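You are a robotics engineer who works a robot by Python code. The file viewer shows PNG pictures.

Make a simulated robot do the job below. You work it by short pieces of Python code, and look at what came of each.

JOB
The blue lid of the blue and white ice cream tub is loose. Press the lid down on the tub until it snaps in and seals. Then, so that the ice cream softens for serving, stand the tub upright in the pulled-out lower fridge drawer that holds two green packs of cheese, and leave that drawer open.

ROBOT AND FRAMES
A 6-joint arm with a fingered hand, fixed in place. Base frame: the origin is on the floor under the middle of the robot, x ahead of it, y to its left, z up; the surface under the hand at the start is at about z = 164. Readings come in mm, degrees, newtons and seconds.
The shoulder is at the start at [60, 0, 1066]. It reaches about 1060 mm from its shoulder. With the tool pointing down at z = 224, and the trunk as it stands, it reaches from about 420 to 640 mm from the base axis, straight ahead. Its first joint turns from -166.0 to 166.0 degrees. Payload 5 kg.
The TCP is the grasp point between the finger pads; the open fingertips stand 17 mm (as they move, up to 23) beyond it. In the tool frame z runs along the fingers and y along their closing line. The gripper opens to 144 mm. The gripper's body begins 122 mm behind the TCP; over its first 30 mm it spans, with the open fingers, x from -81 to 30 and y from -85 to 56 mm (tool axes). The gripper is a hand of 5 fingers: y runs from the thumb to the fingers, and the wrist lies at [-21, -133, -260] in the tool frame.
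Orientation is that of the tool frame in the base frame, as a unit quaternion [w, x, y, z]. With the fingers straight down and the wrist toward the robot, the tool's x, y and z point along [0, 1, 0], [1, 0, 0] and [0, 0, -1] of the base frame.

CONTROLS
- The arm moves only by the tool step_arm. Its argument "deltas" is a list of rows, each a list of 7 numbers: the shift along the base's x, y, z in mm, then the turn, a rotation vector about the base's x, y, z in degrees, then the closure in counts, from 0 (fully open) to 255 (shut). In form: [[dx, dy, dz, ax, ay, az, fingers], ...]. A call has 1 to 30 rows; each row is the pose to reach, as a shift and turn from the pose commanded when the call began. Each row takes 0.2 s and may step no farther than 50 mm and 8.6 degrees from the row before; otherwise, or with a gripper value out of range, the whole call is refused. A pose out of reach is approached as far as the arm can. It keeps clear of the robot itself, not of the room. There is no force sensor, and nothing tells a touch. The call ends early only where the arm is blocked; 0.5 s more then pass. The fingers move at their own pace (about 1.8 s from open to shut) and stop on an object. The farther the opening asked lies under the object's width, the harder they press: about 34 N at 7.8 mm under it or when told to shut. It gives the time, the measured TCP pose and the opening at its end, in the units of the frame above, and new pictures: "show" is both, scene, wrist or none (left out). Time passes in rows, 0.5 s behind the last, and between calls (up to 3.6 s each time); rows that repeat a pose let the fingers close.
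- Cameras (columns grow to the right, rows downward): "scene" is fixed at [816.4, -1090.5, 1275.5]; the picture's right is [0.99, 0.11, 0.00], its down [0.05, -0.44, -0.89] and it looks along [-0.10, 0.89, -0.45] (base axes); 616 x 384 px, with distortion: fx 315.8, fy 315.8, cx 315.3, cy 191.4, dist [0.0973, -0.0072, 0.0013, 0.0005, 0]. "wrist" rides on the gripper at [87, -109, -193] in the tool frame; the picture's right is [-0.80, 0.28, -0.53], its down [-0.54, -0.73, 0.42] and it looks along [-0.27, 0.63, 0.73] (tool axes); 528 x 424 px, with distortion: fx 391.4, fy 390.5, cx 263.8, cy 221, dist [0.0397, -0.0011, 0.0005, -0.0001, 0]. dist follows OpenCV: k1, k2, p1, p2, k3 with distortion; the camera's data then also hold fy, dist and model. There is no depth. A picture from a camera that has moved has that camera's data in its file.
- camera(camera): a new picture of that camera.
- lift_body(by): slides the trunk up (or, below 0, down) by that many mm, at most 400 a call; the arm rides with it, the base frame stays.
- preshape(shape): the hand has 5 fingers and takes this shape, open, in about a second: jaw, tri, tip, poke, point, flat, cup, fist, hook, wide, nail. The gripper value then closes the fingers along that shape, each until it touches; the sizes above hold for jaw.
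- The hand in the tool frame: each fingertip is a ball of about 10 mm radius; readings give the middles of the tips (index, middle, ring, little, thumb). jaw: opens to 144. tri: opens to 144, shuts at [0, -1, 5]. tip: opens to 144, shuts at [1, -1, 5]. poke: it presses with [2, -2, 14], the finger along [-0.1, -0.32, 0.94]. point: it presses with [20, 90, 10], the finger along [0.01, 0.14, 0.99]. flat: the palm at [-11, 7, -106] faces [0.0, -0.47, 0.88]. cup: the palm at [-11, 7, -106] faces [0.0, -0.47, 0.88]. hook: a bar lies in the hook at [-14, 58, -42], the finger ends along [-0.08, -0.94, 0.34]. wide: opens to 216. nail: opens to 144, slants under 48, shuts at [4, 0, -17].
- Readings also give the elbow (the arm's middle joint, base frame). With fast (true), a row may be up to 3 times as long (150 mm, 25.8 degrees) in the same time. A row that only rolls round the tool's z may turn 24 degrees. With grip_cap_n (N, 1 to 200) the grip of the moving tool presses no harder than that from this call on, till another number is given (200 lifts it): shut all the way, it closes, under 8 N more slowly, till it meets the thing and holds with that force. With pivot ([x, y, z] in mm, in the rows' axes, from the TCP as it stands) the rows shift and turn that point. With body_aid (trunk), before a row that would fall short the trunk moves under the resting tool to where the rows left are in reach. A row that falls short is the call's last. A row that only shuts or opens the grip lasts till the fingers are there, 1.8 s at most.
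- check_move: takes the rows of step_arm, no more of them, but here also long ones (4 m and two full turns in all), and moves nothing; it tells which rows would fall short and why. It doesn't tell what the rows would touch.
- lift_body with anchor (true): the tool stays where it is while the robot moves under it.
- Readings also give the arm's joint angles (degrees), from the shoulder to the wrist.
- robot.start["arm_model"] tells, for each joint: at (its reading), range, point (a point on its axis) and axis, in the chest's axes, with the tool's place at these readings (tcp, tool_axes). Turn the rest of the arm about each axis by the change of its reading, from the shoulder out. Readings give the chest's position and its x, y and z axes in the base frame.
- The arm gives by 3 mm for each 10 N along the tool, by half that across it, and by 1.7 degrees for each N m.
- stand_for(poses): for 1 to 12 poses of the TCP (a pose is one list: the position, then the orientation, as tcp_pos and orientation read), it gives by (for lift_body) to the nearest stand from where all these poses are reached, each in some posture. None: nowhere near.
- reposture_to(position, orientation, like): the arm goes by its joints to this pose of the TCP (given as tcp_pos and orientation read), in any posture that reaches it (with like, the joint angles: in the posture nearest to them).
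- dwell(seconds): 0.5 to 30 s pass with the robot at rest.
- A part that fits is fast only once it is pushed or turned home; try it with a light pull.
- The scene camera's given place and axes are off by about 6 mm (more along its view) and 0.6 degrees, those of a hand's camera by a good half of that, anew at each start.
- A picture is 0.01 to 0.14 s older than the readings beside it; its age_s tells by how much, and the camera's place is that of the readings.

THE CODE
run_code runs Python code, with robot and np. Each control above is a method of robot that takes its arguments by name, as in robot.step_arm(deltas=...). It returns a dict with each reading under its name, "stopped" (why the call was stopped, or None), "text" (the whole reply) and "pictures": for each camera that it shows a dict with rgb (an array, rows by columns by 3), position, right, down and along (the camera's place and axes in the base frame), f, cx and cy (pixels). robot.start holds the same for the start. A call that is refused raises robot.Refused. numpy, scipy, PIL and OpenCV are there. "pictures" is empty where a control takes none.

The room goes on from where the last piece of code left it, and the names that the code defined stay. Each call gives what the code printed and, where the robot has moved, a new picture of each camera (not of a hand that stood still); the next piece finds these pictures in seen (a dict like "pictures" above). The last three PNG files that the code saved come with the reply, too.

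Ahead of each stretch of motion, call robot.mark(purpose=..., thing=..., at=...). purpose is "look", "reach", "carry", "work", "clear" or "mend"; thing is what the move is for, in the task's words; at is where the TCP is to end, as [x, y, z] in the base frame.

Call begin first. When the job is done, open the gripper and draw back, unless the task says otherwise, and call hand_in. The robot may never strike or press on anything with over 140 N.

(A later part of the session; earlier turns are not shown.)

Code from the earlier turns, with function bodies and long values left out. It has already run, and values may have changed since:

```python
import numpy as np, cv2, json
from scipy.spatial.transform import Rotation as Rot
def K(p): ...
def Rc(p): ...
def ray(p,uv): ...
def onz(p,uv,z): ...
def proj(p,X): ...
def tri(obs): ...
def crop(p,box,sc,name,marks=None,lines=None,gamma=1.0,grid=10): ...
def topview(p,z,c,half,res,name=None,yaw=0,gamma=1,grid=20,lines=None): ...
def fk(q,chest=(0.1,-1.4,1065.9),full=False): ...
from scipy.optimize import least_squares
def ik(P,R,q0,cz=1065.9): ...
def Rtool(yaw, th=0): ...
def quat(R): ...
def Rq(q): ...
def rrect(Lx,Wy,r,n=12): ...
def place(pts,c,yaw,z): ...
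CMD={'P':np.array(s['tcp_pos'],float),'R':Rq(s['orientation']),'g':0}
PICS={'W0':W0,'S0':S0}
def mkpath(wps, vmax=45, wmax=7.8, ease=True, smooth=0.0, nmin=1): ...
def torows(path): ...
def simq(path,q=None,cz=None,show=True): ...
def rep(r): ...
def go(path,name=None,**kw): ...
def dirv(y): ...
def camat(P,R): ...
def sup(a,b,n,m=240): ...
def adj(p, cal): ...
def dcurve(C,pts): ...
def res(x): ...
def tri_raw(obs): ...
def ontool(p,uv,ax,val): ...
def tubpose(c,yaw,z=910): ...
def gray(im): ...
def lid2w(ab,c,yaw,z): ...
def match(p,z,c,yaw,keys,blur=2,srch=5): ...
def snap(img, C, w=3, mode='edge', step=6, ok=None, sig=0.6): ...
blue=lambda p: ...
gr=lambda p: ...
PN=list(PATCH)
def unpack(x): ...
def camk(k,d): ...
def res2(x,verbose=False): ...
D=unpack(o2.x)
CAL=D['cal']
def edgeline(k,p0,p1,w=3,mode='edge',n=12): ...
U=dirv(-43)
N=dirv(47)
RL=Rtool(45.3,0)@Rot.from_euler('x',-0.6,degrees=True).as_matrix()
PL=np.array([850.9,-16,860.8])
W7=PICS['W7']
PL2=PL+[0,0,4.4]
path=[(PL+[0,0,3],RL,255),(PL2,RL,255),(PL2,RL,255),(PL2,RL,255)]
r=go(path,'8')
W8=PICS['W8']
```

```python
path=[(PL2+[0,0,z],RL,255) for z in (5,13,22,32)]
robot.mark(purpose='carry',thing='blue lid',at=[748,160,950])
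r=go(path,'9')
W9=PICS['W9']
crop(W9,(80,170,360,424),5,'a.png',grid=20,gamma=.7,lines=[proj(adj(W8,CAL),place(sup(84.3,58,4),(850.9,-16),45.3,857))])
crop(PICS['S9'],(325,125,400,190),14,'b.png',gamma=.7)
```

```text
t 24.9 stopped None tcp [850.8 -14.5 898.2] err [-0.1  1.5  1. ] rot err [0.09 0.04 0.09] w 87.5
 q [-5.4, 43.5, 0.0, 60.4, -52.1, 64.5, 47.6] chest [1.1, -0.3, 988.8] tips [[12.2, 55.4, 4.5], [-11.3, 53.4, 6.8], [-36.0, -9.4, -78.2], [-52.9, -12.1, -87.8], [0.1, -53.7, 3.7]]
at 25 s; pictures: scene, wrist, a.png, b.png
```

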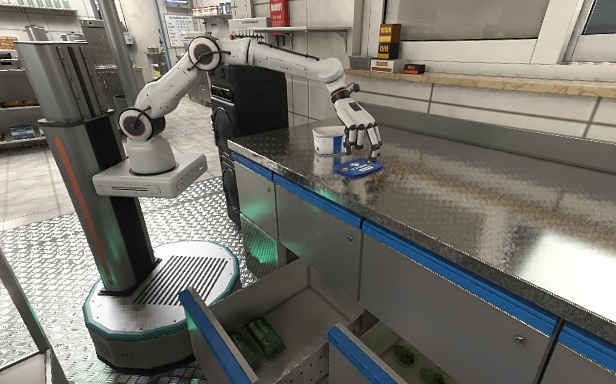

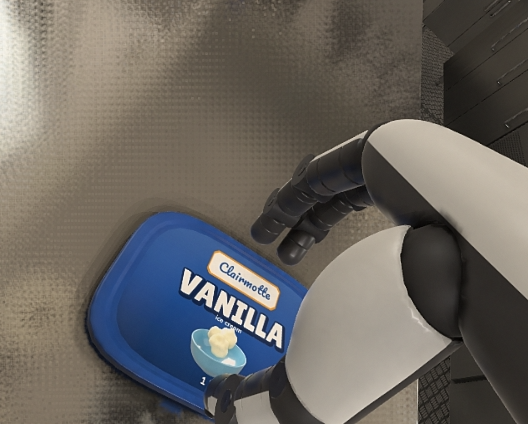

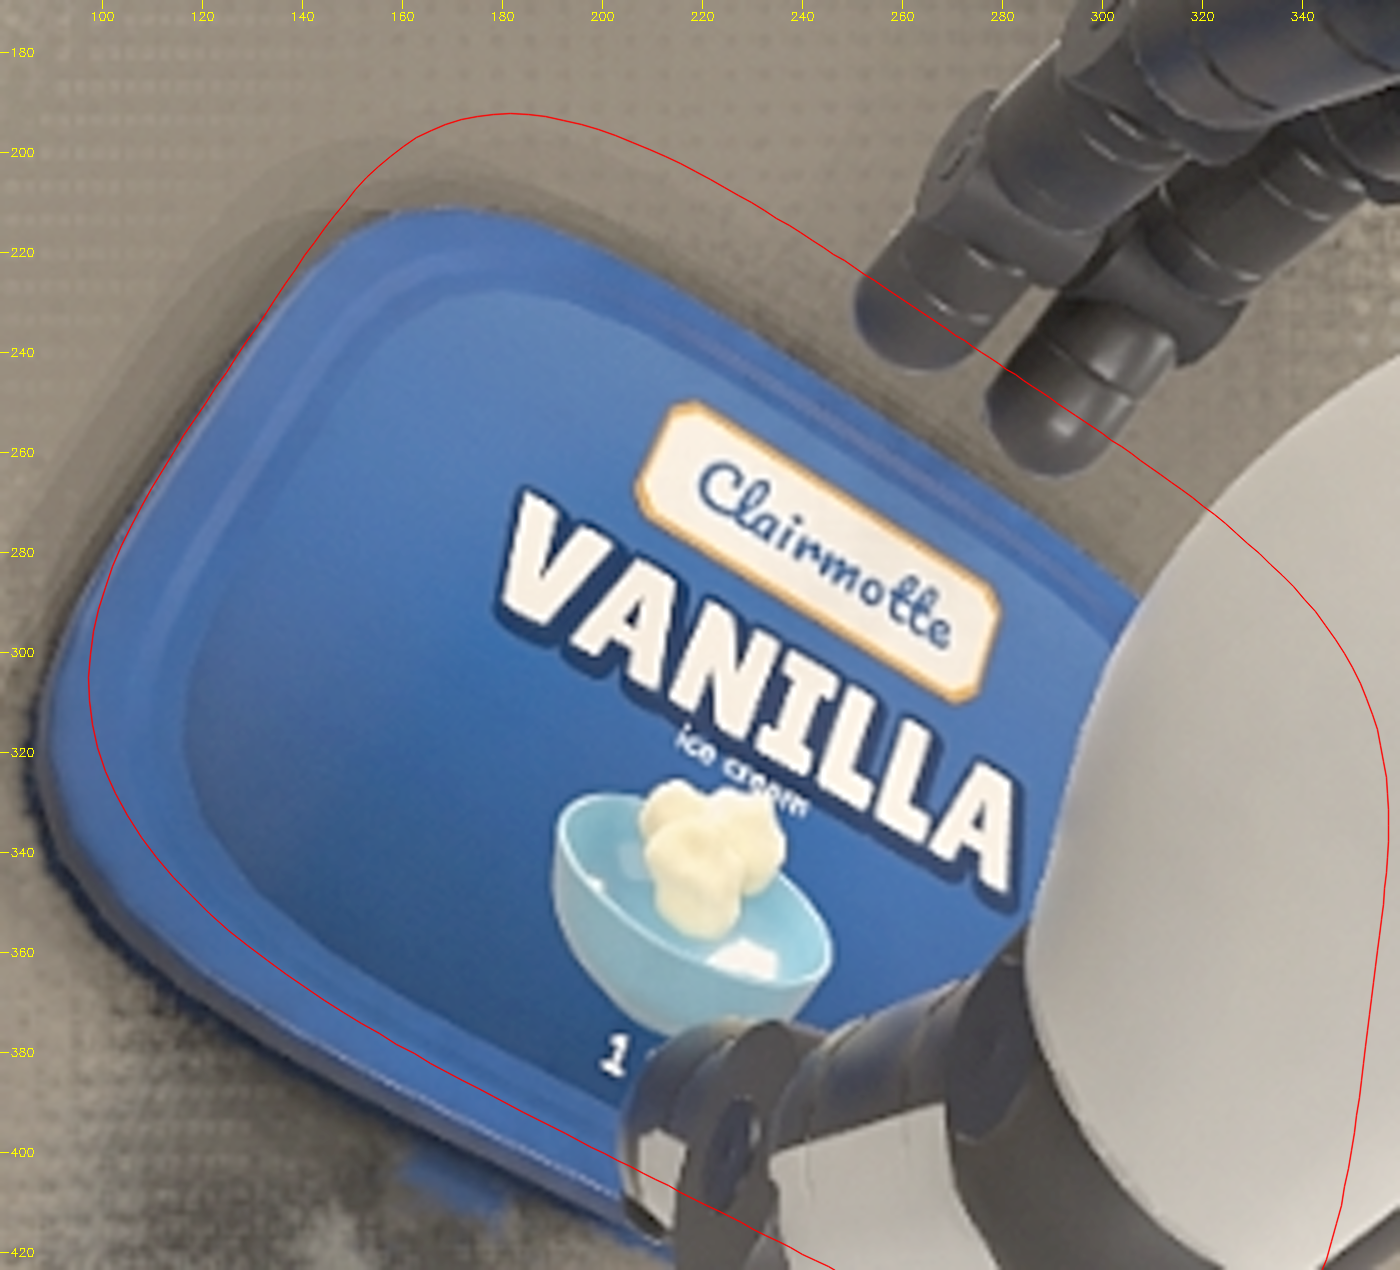

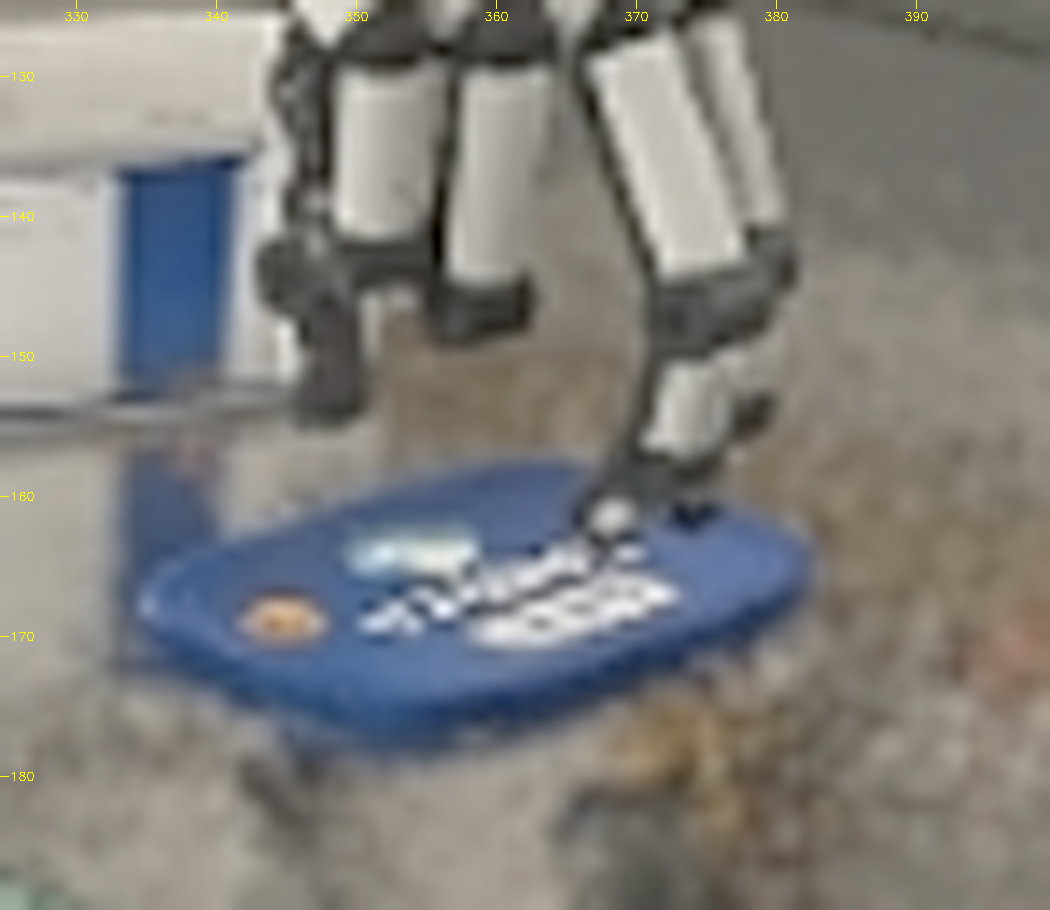

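```python
LP=D['pat'].reshape(-1,2).copy()      # print patches in the lid's axes (turned 180 deg)
LA,LB=D['lid'][6:8];LDZ=D['lid'][4]-D['lid'][3]
def lidfit(p,c,yaw,z,keys,ok=None,free=True,cal=None,show=None,blur=.1,w=4):
    p=adj(p,CAL if cal is None else cal)
    ob=match(p,z,c,yaw+180,keys,blur=blur,srch=7)
    ob={k:v for k,v in ob.items() if v[1]>.85}
    pl=np.array([np.r_[-LP[PN.index(k)],0] for k in ob]);uv=np.array([v[0] for v in ob.values()])
    out=np.c_[sup(LA,LB,4),np.full(241,LDZ)]
    def T(x,X): return X@Rot.from_euler('xyz',[x[4],x[5],x[3]],degrees=True).as_matrix().T+x[:3]
    x=np.r_[c[0],c[1],z,yaw,0,0];E=None
    for it in range(2):
        def f(x):
            r=[(proj(p,T(x,pl))-uv).ravel()/.2,x[4:]/(10 if free else .05)]
            if E is not None: r.append(dcurve(proj(p,T(x,out)),E)/.6)
            return np.concatenate(r)
        o=least_squares(f,x,loss='soft_l1');x=o.x
        if it==0 and ok is not None: E=snap(blue(p),proj(p,T(x,out)),w,ok=ok,step=4)
    if show: crop(p,(40,130,400,424),4,show,marks=np.r_[uv,E] if E is not None else uv,lines=[proj(p,T(x,out))],grid=20,gamma=.7)
    print(list(ob),'pose',x,'sd',np.sqrt(np.diag(np.linalg.inv(o.jac.T@o.jac))),'rms',np.sqrt(np.mean(o.fun**2)).round(2))
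    return x
okfar=lambda c:c[0]<295 and c[1]<290 and not(245<c[0]<300 and c[1]<252)
for k in ('W7','W8','W9'):
    for fr in (True,False):
        x=lidfit(PICS[k],(851,-16),45.3,856.1,['V','N','C','e','bl','sc','br'],okfar,fr)
    print('   in tool',PICS[k]['Rt'].T@(x[:3]-PICS[k]['tcp']))
Wn=robot.camera(camera='wrist')['pictures']['wrist'];Wn['Rt']=W9['Rt'];Wn['tcp']=W9['tcp']
x=lidfit(Wn,(851,-16),45.3,856.1,['V','N','C','bl'],lambda c:c[0]<230 and c[1]<290,False,show='a.png')
```

```text
['V', 'N', 'C', 'e', 'bl', 'sc', 'br'] pose [851.06 -17.49 855.83  45.36   0.27  -0.05] sd [0.07 0.21 0.32 0.15 0.27 0.3 ] rms 0.55
['V', 'N', 'C', 'e', 'bl', 'sc', 'br'] pose [851.08 -17.58 855.71  45.41   0.01  -0.  ] sd [0.06 0.19 0.28 0.1  0.05 0.05] rms 0.6
   in tool [-2.32  0.93 10.09]
['V', 'N', 'C', 'e', 'bl', 'sc', 'br'] pose [851.86 -18.04 854.3   45.71   0.08  -0.08] sd [0.06 0.21 0.31 0.14 0.25 0.28] rms 0.49
['V', 'N', 'C', 'e', 'bl', 'sc', 'br'] pose [851.87 -18.06 854.27  45.7    0.    -0.  ] sd [0.06 0.18 0.27 0.11 0.05 0.05] rms 0.51
   in tool [-1.67  2.66 12.56]
['V', 'N', 'C', 'e', 'bl', 'sc', 'br'] pose [853.75 -19.94 855.66  45.72   0.06  -0.06] sd [0.07 0.24 0.41 0.14 0.24 0.28] rms 0.41
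['V', 'N', 'C', 'e', 'bl', 'sc', 'br'] pose [853.75 -19.98 855.59  45.72   0.    -0.  ] sd [0.07 0.19 0.32 0.11 0.05 0.05] rms 0.4
   in tool [-1.85  5.57 42.66]
['V', 'N', 'C', 'bl'] pose [853.59 -19.79 855.98  45.65   0.     0.  ] sd [0.12 0.26 0.45 0.19 0.05 0.05] rms 0.4
at 27 s; pictures: a.png
```

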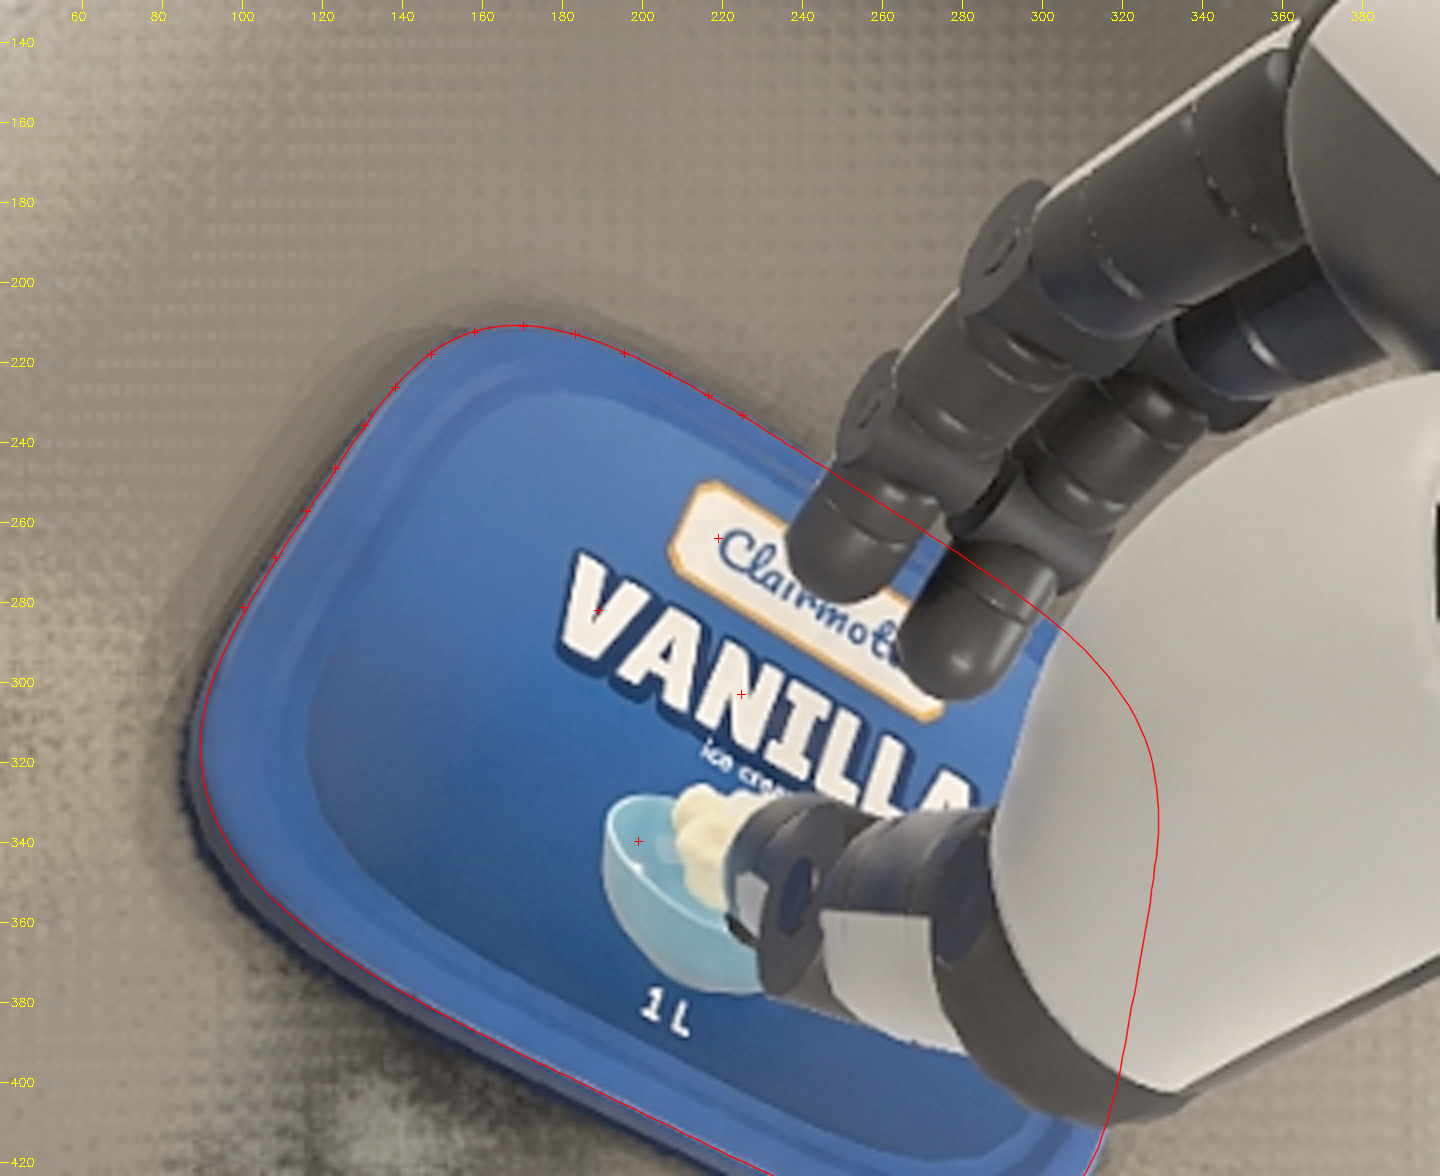

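```python
RL=Rtool(45.6,0)@Rot.from_euler('x',0.2,degrees=True).as_matrix()
PL=np.array([852.2,-18.2,864.1])
P0=CMD['P'].copy();R0_=CMD['R'].copy()
path=[(P0,R0_,22),(PL+[0,0,20],RL,22),(PL+[0,0,7],RL,22),(PL+[0,0,1],RL,22),(PL,RL,22),(PL,RL,70),(PL,RL,70),(PL,RL,70)]
robot.mark(purpose='mend',thing='blue lid',at=[float(v) for v in PL])
r=go(path,'10',grip_cap_n=20)
x=lidfit(PICS['W10'],(853,-19),45.6,856.1,['V','N','C','e','bl','sc','br'],okfar,True,show='a.png')
print('   in tool',PICS['W10']['Rt'].T@(x[:3]-PICS['W10']['tcp']))
crop(PICS['S10'],(325,135,400,190),14,'b.png',gamma=.7)
```

```text
t 30.8 stopped None tcp [852.6 -17.  867.9] err [0.4 1.2 3.8] rot err [-0.25 -0.19 -0.32] w 117.1
 q [-5.0, 45.5, 0.0, 61.3, -51.8, 61.7, 49.7] chest [1.0, -0.4, 988.8] tips [[12.1, 66.8, 6.1], [-12.7, 68.2, 5.5], [-35.0, -8.6, -90.0], [-52.3, -8.3, -97.3], [-0.2, -67.0, 5.0]]
['V', 'N', 'C', 'e', 'bl', 'sc', 'br'] pose [854.53 -20.58 856.21  45.86   0.24   0.06] sd [0.06 0.2  0.32 0.15 0.26 0.3 ] rms 0.5
   in tool [-1.18  3.87 11.7 ]
at 31 s; pictures: scene, wrist, a.png, b.png
```

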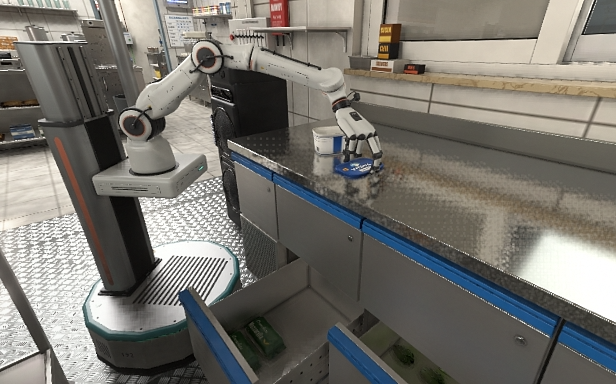

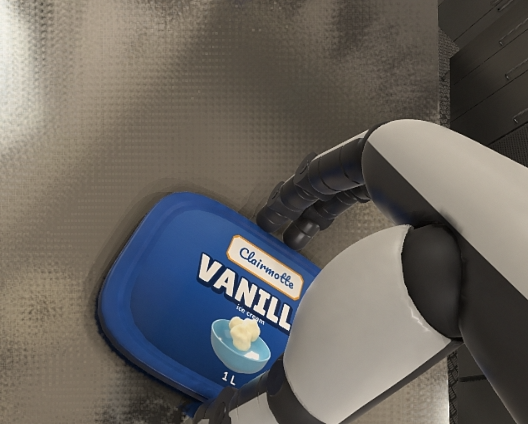

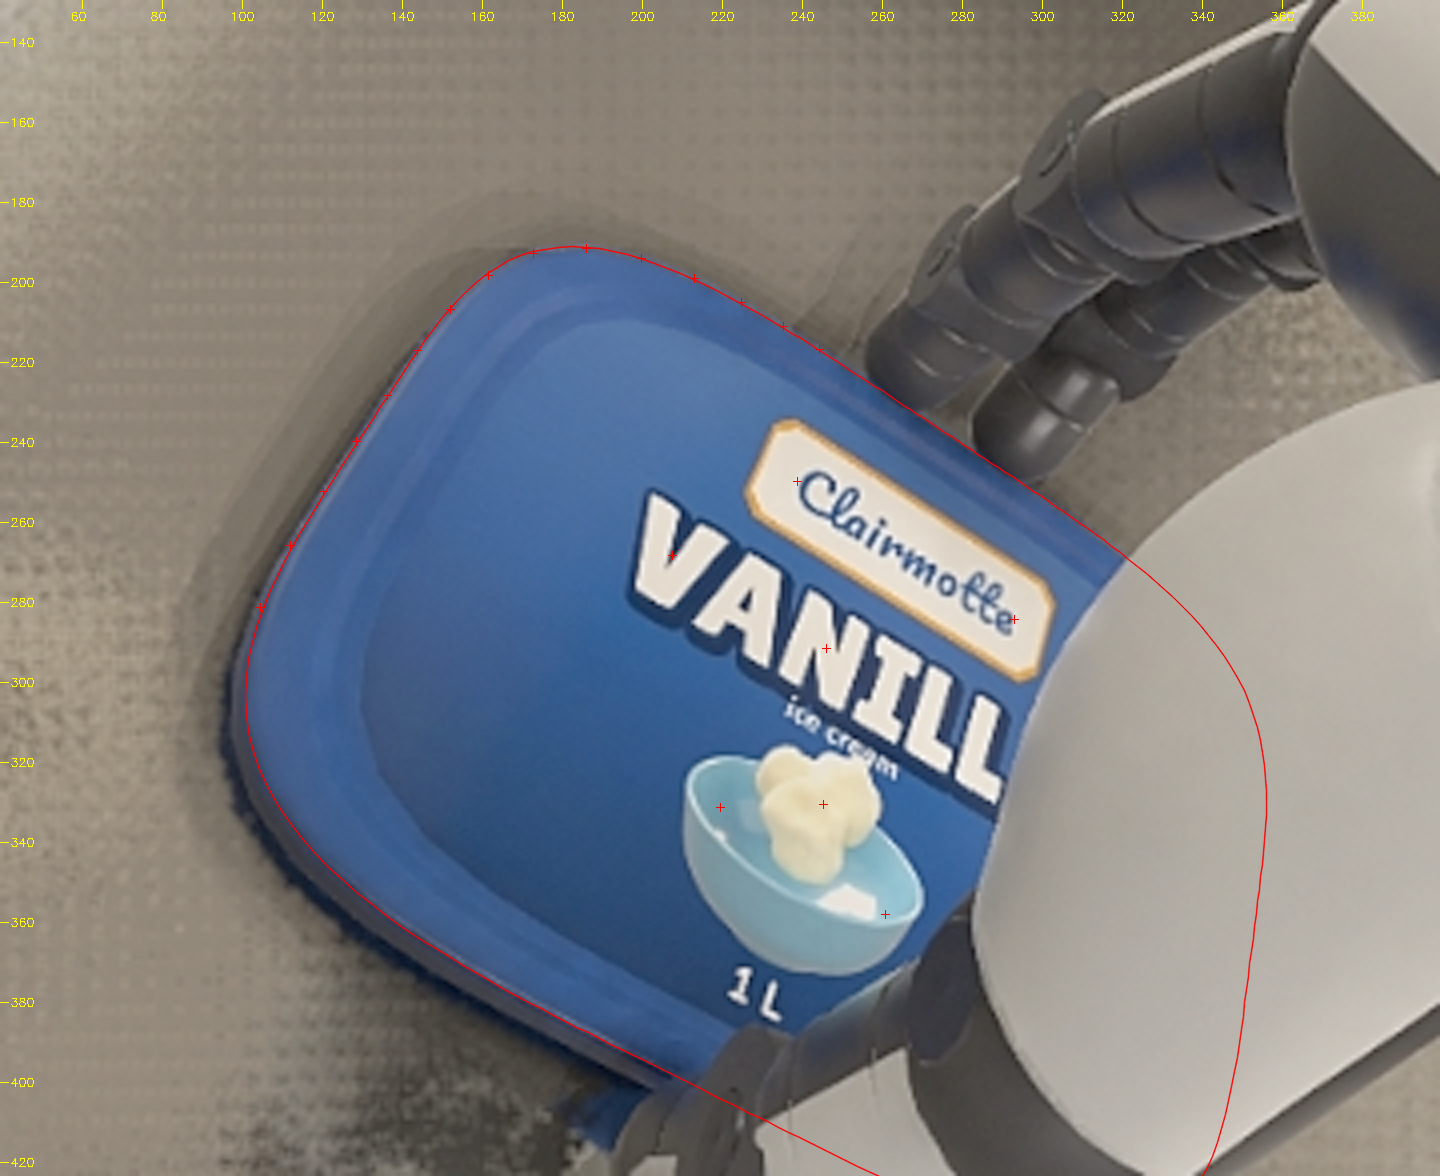

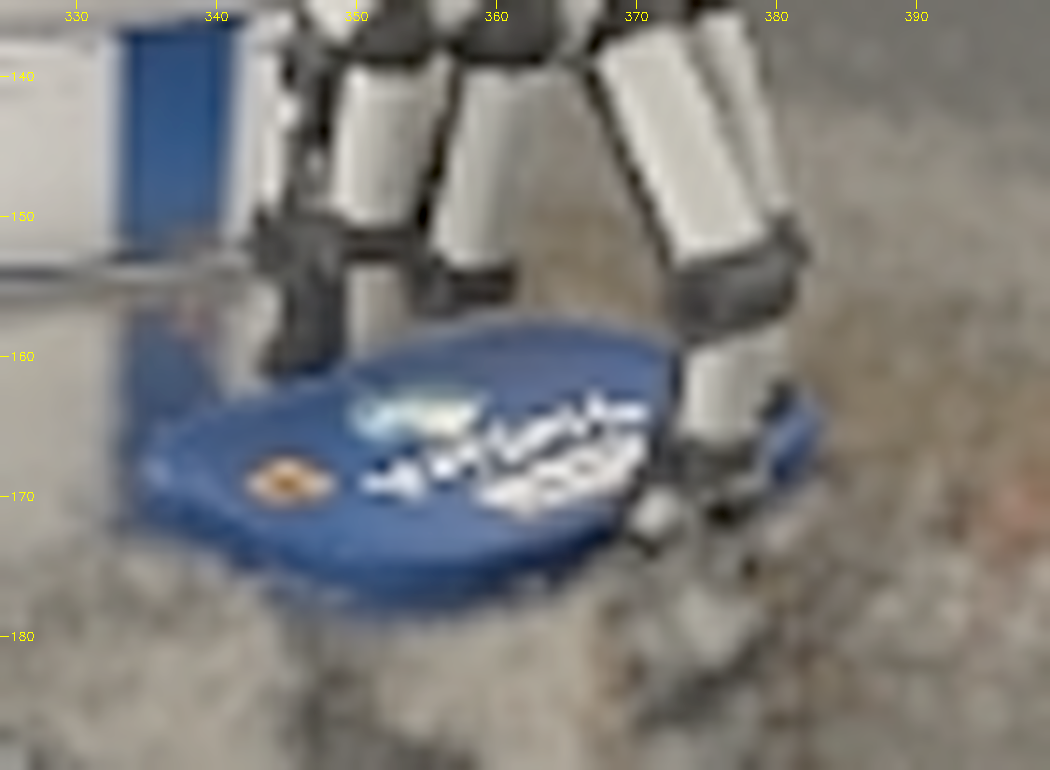

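```python
path=[(PL+[0,0,z],RL,70) for z in (2,3.2,4,5,6.2,7.5)]
robot.mark(purpose='mend',thing='blue lid',at=[float(v) for v in path[-1][0]])
r=go(path,'11')
x=lidfit(PICS['W11'],(854,-20),45.6,858,['V','N','C','e','bl','sc','br'],okfar,True,show='a.png')
print('   in tool',PICS['W11']['Rt'].T@(x[:3]-PICS['W11']['tcp']))
crop(PICS['S11'],(325,135,400,190),14,'b.png',gamma=.7)
```

```text
t 32.5 stopped None tcp [851.1 -17.5 873.7] err [-1.1  0.7  2.1] rot err [ 0.19  0.25 -0.21] w 103.2
 q [-4.9, 45.4, 0.0, 60.5, -51.1, 62.9, 48.2] chest [1.0, -0.3, 988.8] tips [[12.2, 61.2, 5.8], [-12.3, 62.3, 4.9], [-36.6, -5.6, -93.6], [-52.4, -8.1, -99.8], [-0.5, -61.0, 5.1]]
Traceback (most recent call last):
  File "code29", line 5, in <module>
    x=lidfit(PICS['W11'],(854,-20),45.6,858,['V','N','C','e','bl','sc','br'],okfar,True,show='a.png')
  File "code27", line 17, in lidfit
    o=least_squares(f,x,loss='soft_l1');x=o.x
  File "code27", line 14, in f
    r=[(proj(p,T(x,pl))-uv).ravel()/.2,x[4:]/(10 if free else .05)]
               ~^^^^^^
  File "code27", line 10, in T
    def T(x,X): return X@Rot.from_euler('xyz',[x[4],x[5],x[3]],degrees=True).as_matrix().T+x[:3]
                       ~^~~~~~~~~~~~~~~~~~~~~~~~~~~~~~~~~~~~~~~~~~~~~~~~~~~~~~~~~~~~~~~~~~
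ValueError: matmul: Input operand 1 has a mismatch in its core dimension 0, with gufunc signature (n?,k),(k,m?)->(n?,m?) (size 3 is different from 0)
at 33 s; pictures: scene, wrist
```

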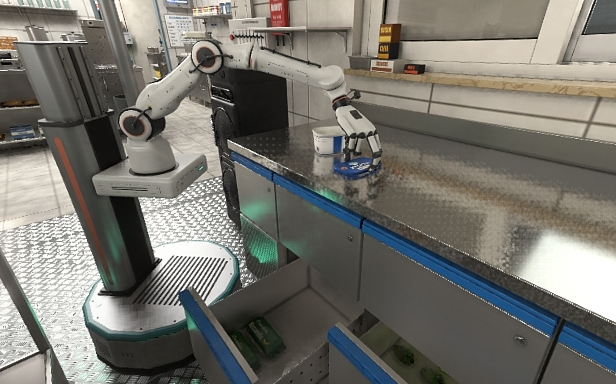

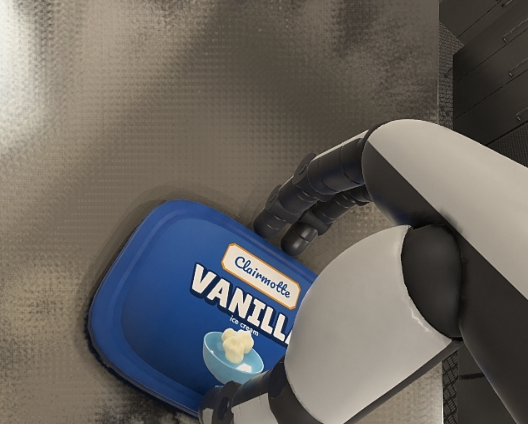

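```python
W11=PICS['W11']
x=lidfit(W11,(850,-11),45.6,856.1,['V','N','C','e','bl','sc','br'],okfar,True,show='a.png')
print('   in tool',W11['Rt'].T@(x[:3]-W11['tcp']))
crop(PICS['S11'],(325,135,400,190),14,'b.png',gamma=.7)
crop(W11,(150,340,300,424),9,'c.png',gamma=.6)
```

```text
['V', 'N', 'C', 'bl', 'sc', 'br'] pose [848.86 -15.82 858.16  45.98  -2.49   0.37] sd [0.08 0.23 0.38 0.23 0.36 0.44] rms 0.58
   in tool [-0.37 -2.63 15.56]
at 33 s; pictures: a.png, b.png, c.png
```

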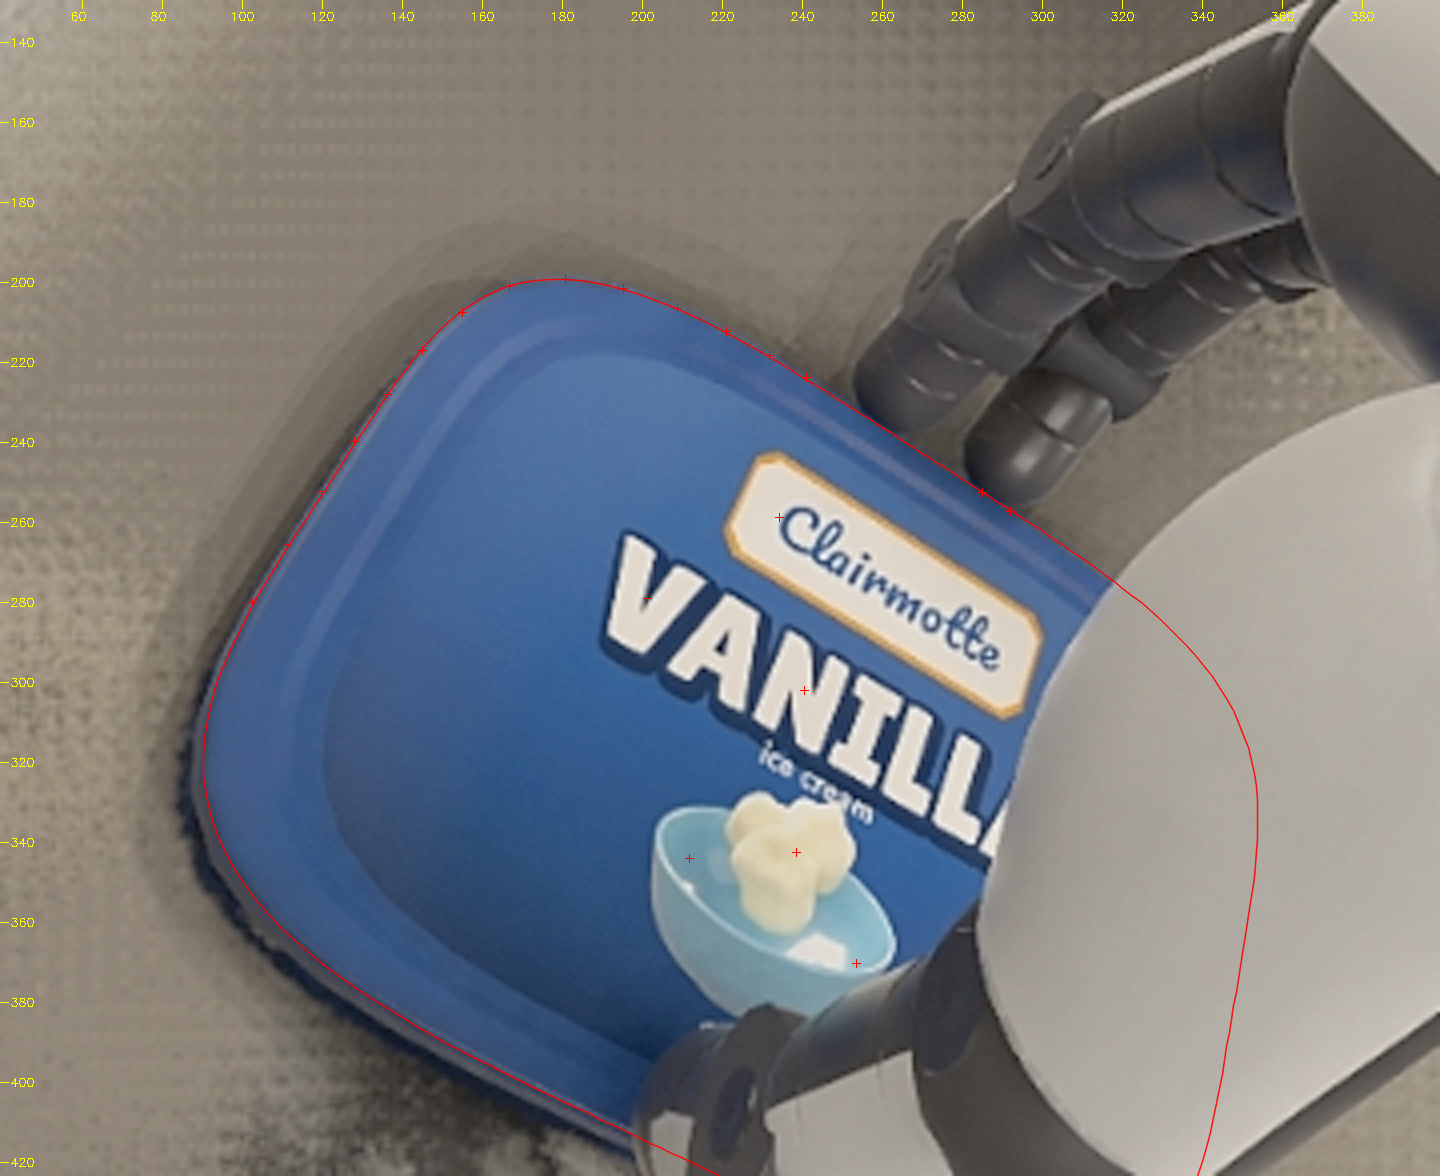

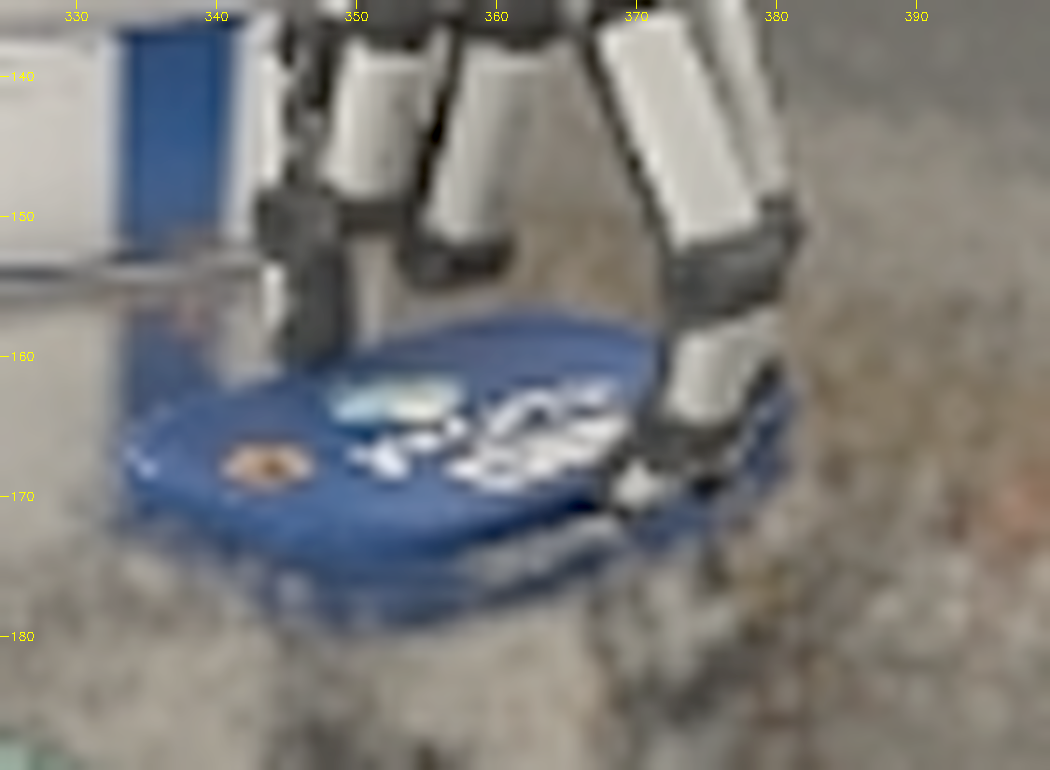

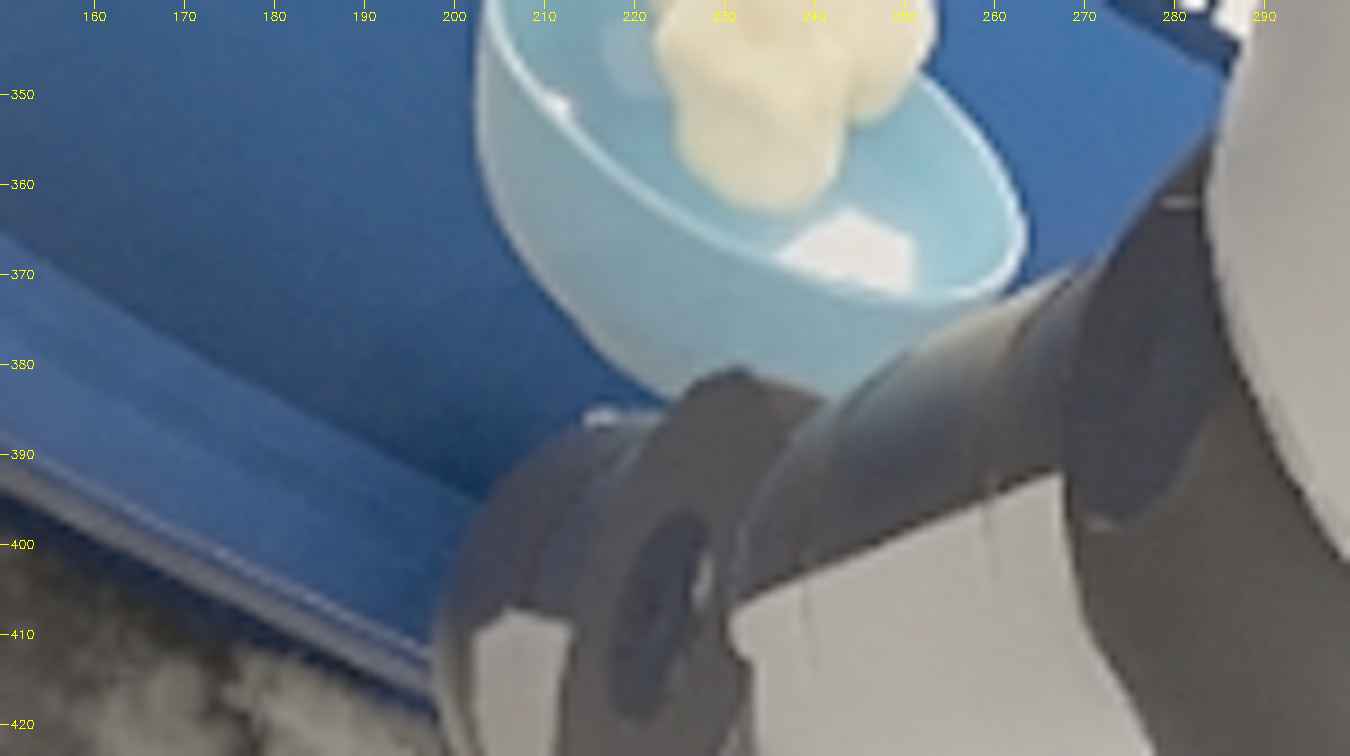

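```python
print(CMD['P'])
RL=Rtool(46,0)
c_cam=np.array([848.9,-15.8,0]);c_true=c_cam+RL@[1.2,-2.8,0]
Pa=c_true-[0.2,1.0,0];Pa[2]=866.0
n0=c_true@N;Pb=Pa+N*(390.5-n0)
print(n0,c_true@U,Pa,Pb)
P0=CMD['P'].copy();R0_=CMD['R'].copy()
pre=[(P0,R0_,20),((P0+Pa)/2+[0,0,2],RL,20),(Pa,RL,20),(Pa,RL,58),(Pa,RL,58)]
keep=dict(CMD);CMD.update(P=Pa,R=RL,g=58)
drag=mkpath([(Pb,RL,58)],vmax=22)
CMD.update(keep)
drag=drag[:-1]+[((drag[-2][0]*.3+Pb*.7),RL,58),(Pb,RL,58)]
path=pre+drag
simq(path[-1:]+[(Pb-36*N-[0,0,9],RL,0)])
ck=robot.check_move(deltas=torows(path));print(ck['text'])
if 'every row is in reach' in ck['text']:
    robot.mark(purpose='mend',thing='blue lid',at=[float(v) for v in Pb])
    r=go(path,'12',grip_cap_n=9)
    W12=PICS['W12']
    crop(W12,(0,0,528,424),3,'b.png',grid=20)
    crop(PICS['S12'],(270,130,380,225),11,'c.png',gamma=.7)
    x=lidfit(W12,(Pb+RL@[-1.2,2.8,0]+[0.2,1,0])[:2],46,856.1,['V','N','C','e','bl','sc','br'],okfar,True,show='a.png')
    print('   in tool',W12['Rt'].T@(x[:3]-W12['tcp']),'n',x[:3]@N)
```

```text
[852.2 -18.2 871.6]
568.6417033436841 628.8431007347881 [847.52 -13.99 866.  ] [ 726.03 -144.28  866.  ]
[ 726. -144.  866.] [  7.  25.   0.  95. -49.  42.  53.] 0.0 elbow [ 242.  -23. 1294.]
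[ 701. -171.  857.] [ 10.  22.   0. 100. -49.  37.  54.] 0.0 elbow [ 228.  -30. 1301.]
every row is in reach
fingertips at the last pose, as now bent (base frame): [[778.0, -178.0, 861.0], [762.0, -196.0, 862.0], [696.0, -166.0, 960.0], [683.0, -177.0, 967.0], [682.0, -102.0, 862.0]]
t 38.2 stopped None tcp [ 727.  -141.8  872.4] err [0.97 2.48 6.4 ] rot err [ 0.78  0.21 -0.57] w 114.8
 q [6.9, 24.4, 0.0, 94.1, -47.5, 42.8, 51.4] chest [-0.4, -0.0, 989.1] tips [[11.4, 66.3, 6.5], [-11.8, 64.7, 5.6], [-35.4, -9.7, -79.0], [-51.9, -11.2, -88.4], [0.2, -67.3, 5.0]]
Traceback (most recent call last):
  File "code31", line 23, in <module>
    x=lidfit(W12,(Pb+RL@[-1.2,2.8,0]+[0.2,1,0])[:2],46,856.1,['V','N','C','e','bl','sc','br'],okfar,True,show='a.png')
  File "code27", line 17, in lidfit
    o=least_squares(f,x,loss='soft_l1');x=o.x
  File "code27", line 14, in f
    r=[(proj(p,T(x,pl))-uv).ravel()/.2,x[4:]/(10 if free else .05)]
               ~^^^^^^
  File "code27", line 10, in T
    def T(x,X): return X@Rot.from_euler('xyz',[x[4],x[5],x[3]],degrees=True).as_matrix().T+x[:3]
                       ~^~~~~~~~~~~~~~~~~~~~~~~~~~~~~~~~~~~~~~~~~~~~~~~~~~~~~~~~~~~~~~~~~~
ValueError: matmul: Input operand 1 has a mismatch in its core dimension 0, with gufunc signature (n?,k),(k,m?)->(n?,m?) (size 3 is different from 0)
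at 38 s; pictures: scene, wrist, b.png, c.png
```

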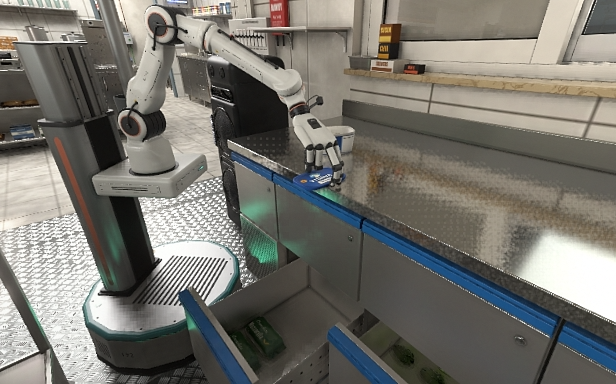

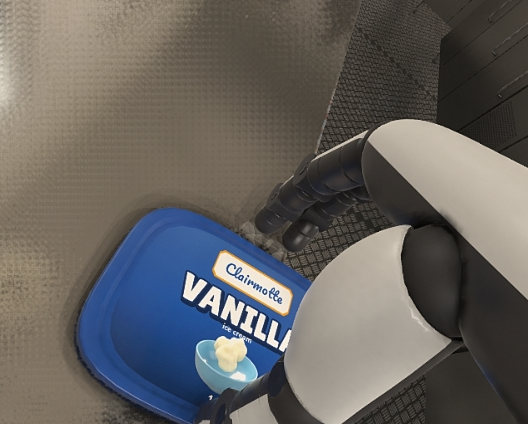

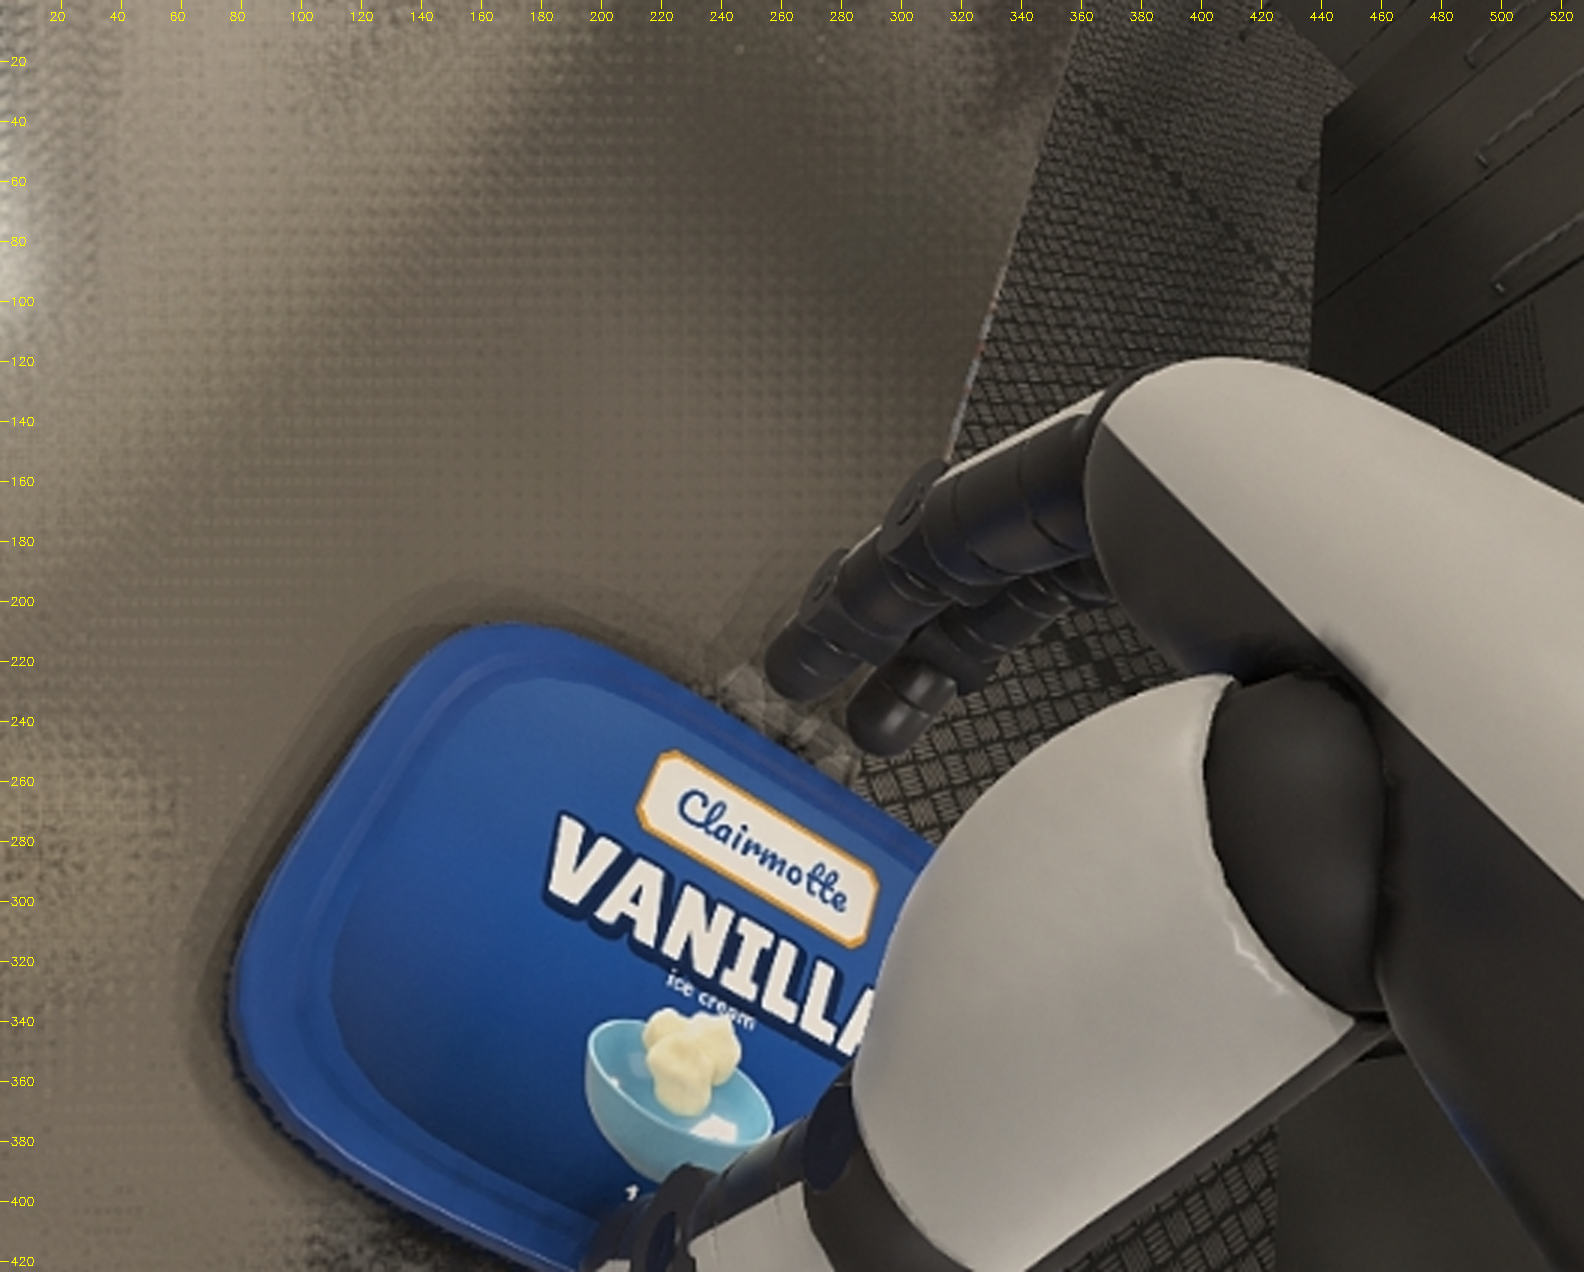

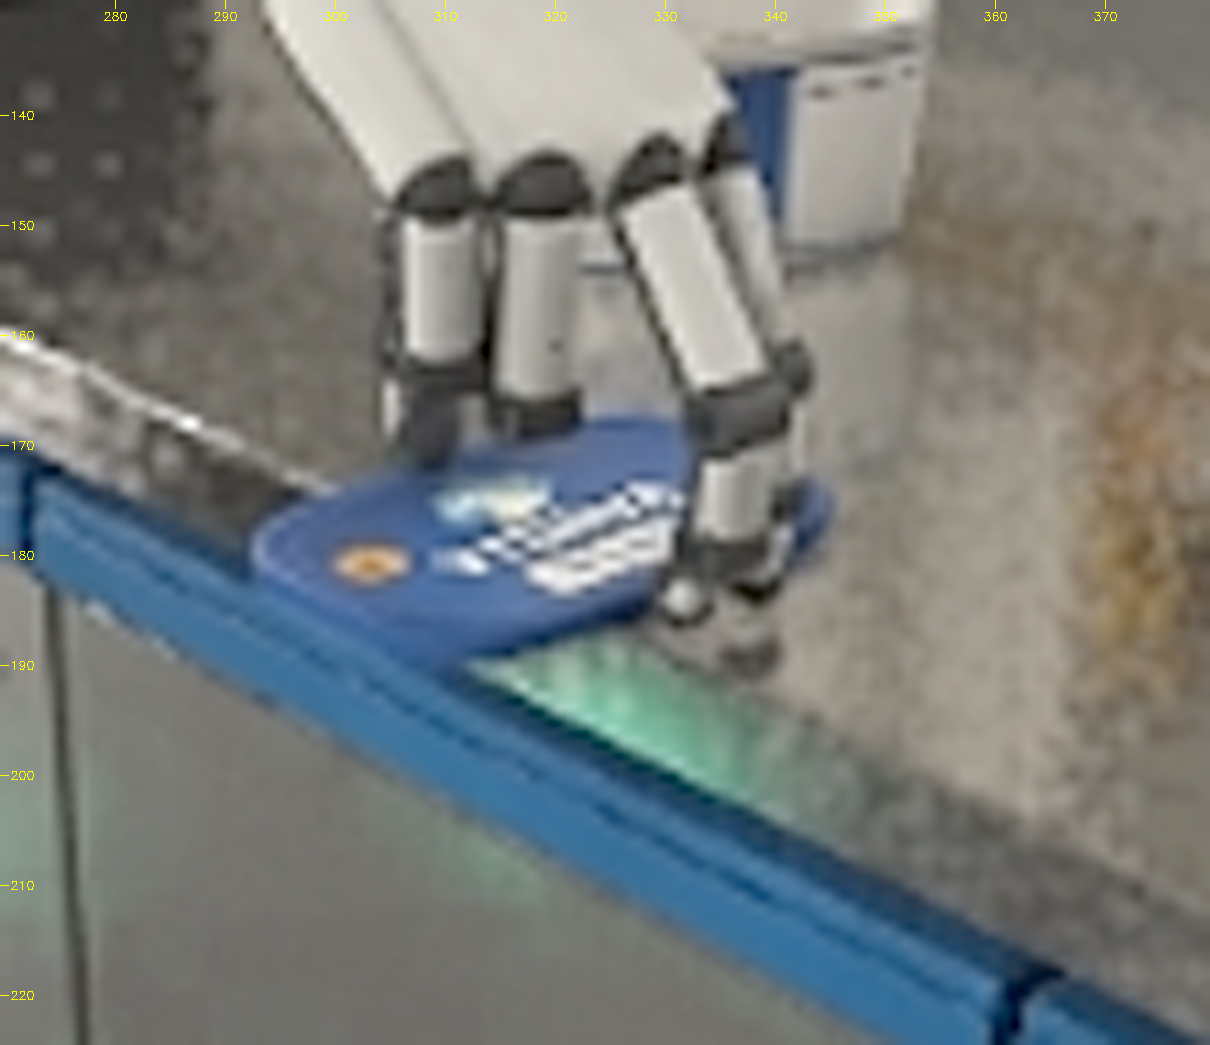

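```python
c=(W12['tcp']+W12['Rt']@[0,-11,0])[:2]
okfar2=lambda c:c[0]<305 and c[1]<300
x=lidfit(W12,c,46,856.1,['V','N','C','e','bl','sc','br'],okfar2,True,show='a.png')
x=lidfit(W12,x[:2],x[3],x[2],['V','N','C','e','bl','sc','br'],okfar2,True,show='a.png')
print('   in tool',W12['Rt'].T@(x[:3]-W12['tcp']),'n',x[:3]@N,'u',x[:3]@U)
XL=x
E=edgeline('W12',(358,5),(317,148),3,n=14)
for z in (x[2]-9.5,): print('edge n',np.round(onz(adj(W12,CAL),E,z)@N,1), onz(adj(W12,CAL),[(285,255),(281,265)],z)@N)
print('tcp n,u',W12['tcp']@N,W12['tcp']@U)
crop(W12,(200,180,340,300),9,'b.png',gamma=.5,lines=[proj(adj(W12,CAL),np.array([372*N+u*U+[0,0,x[2]-9.5] for u in np.linspace(560,800,10)]))])
```

```text
['V', 'N', 'C', 'e', 'bl', 'sc', 'br'] pose [ 721.13 -133.94  856.51   47.02    0.15   -0.08] sd [0.06 0.19 0.34 0.13 0.22 0.27] rms 0.44
['V', 'N', 'C', 'e', 'bl', 'sc', 'br'] pose [ 721.12 -133.95  856.5    47.1     0.11   -0.08] sd [0.06 0.2  0.35 0.13 0.23 0.26] rms 0.5
   in tool [ 1.35 -9.5  16.03] n 393.8378941314368 u 618.7484169072995
edge n [371.  371.2 371.6 371.5 371.1 371.  371.1 371.2 370.9 371.  371.  371.1 371.3 371.2] [372.3  373.13]
tcp n,u 392.106852875838 628.4015085339992
at 38 s; pictures: a.png, b.png
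```

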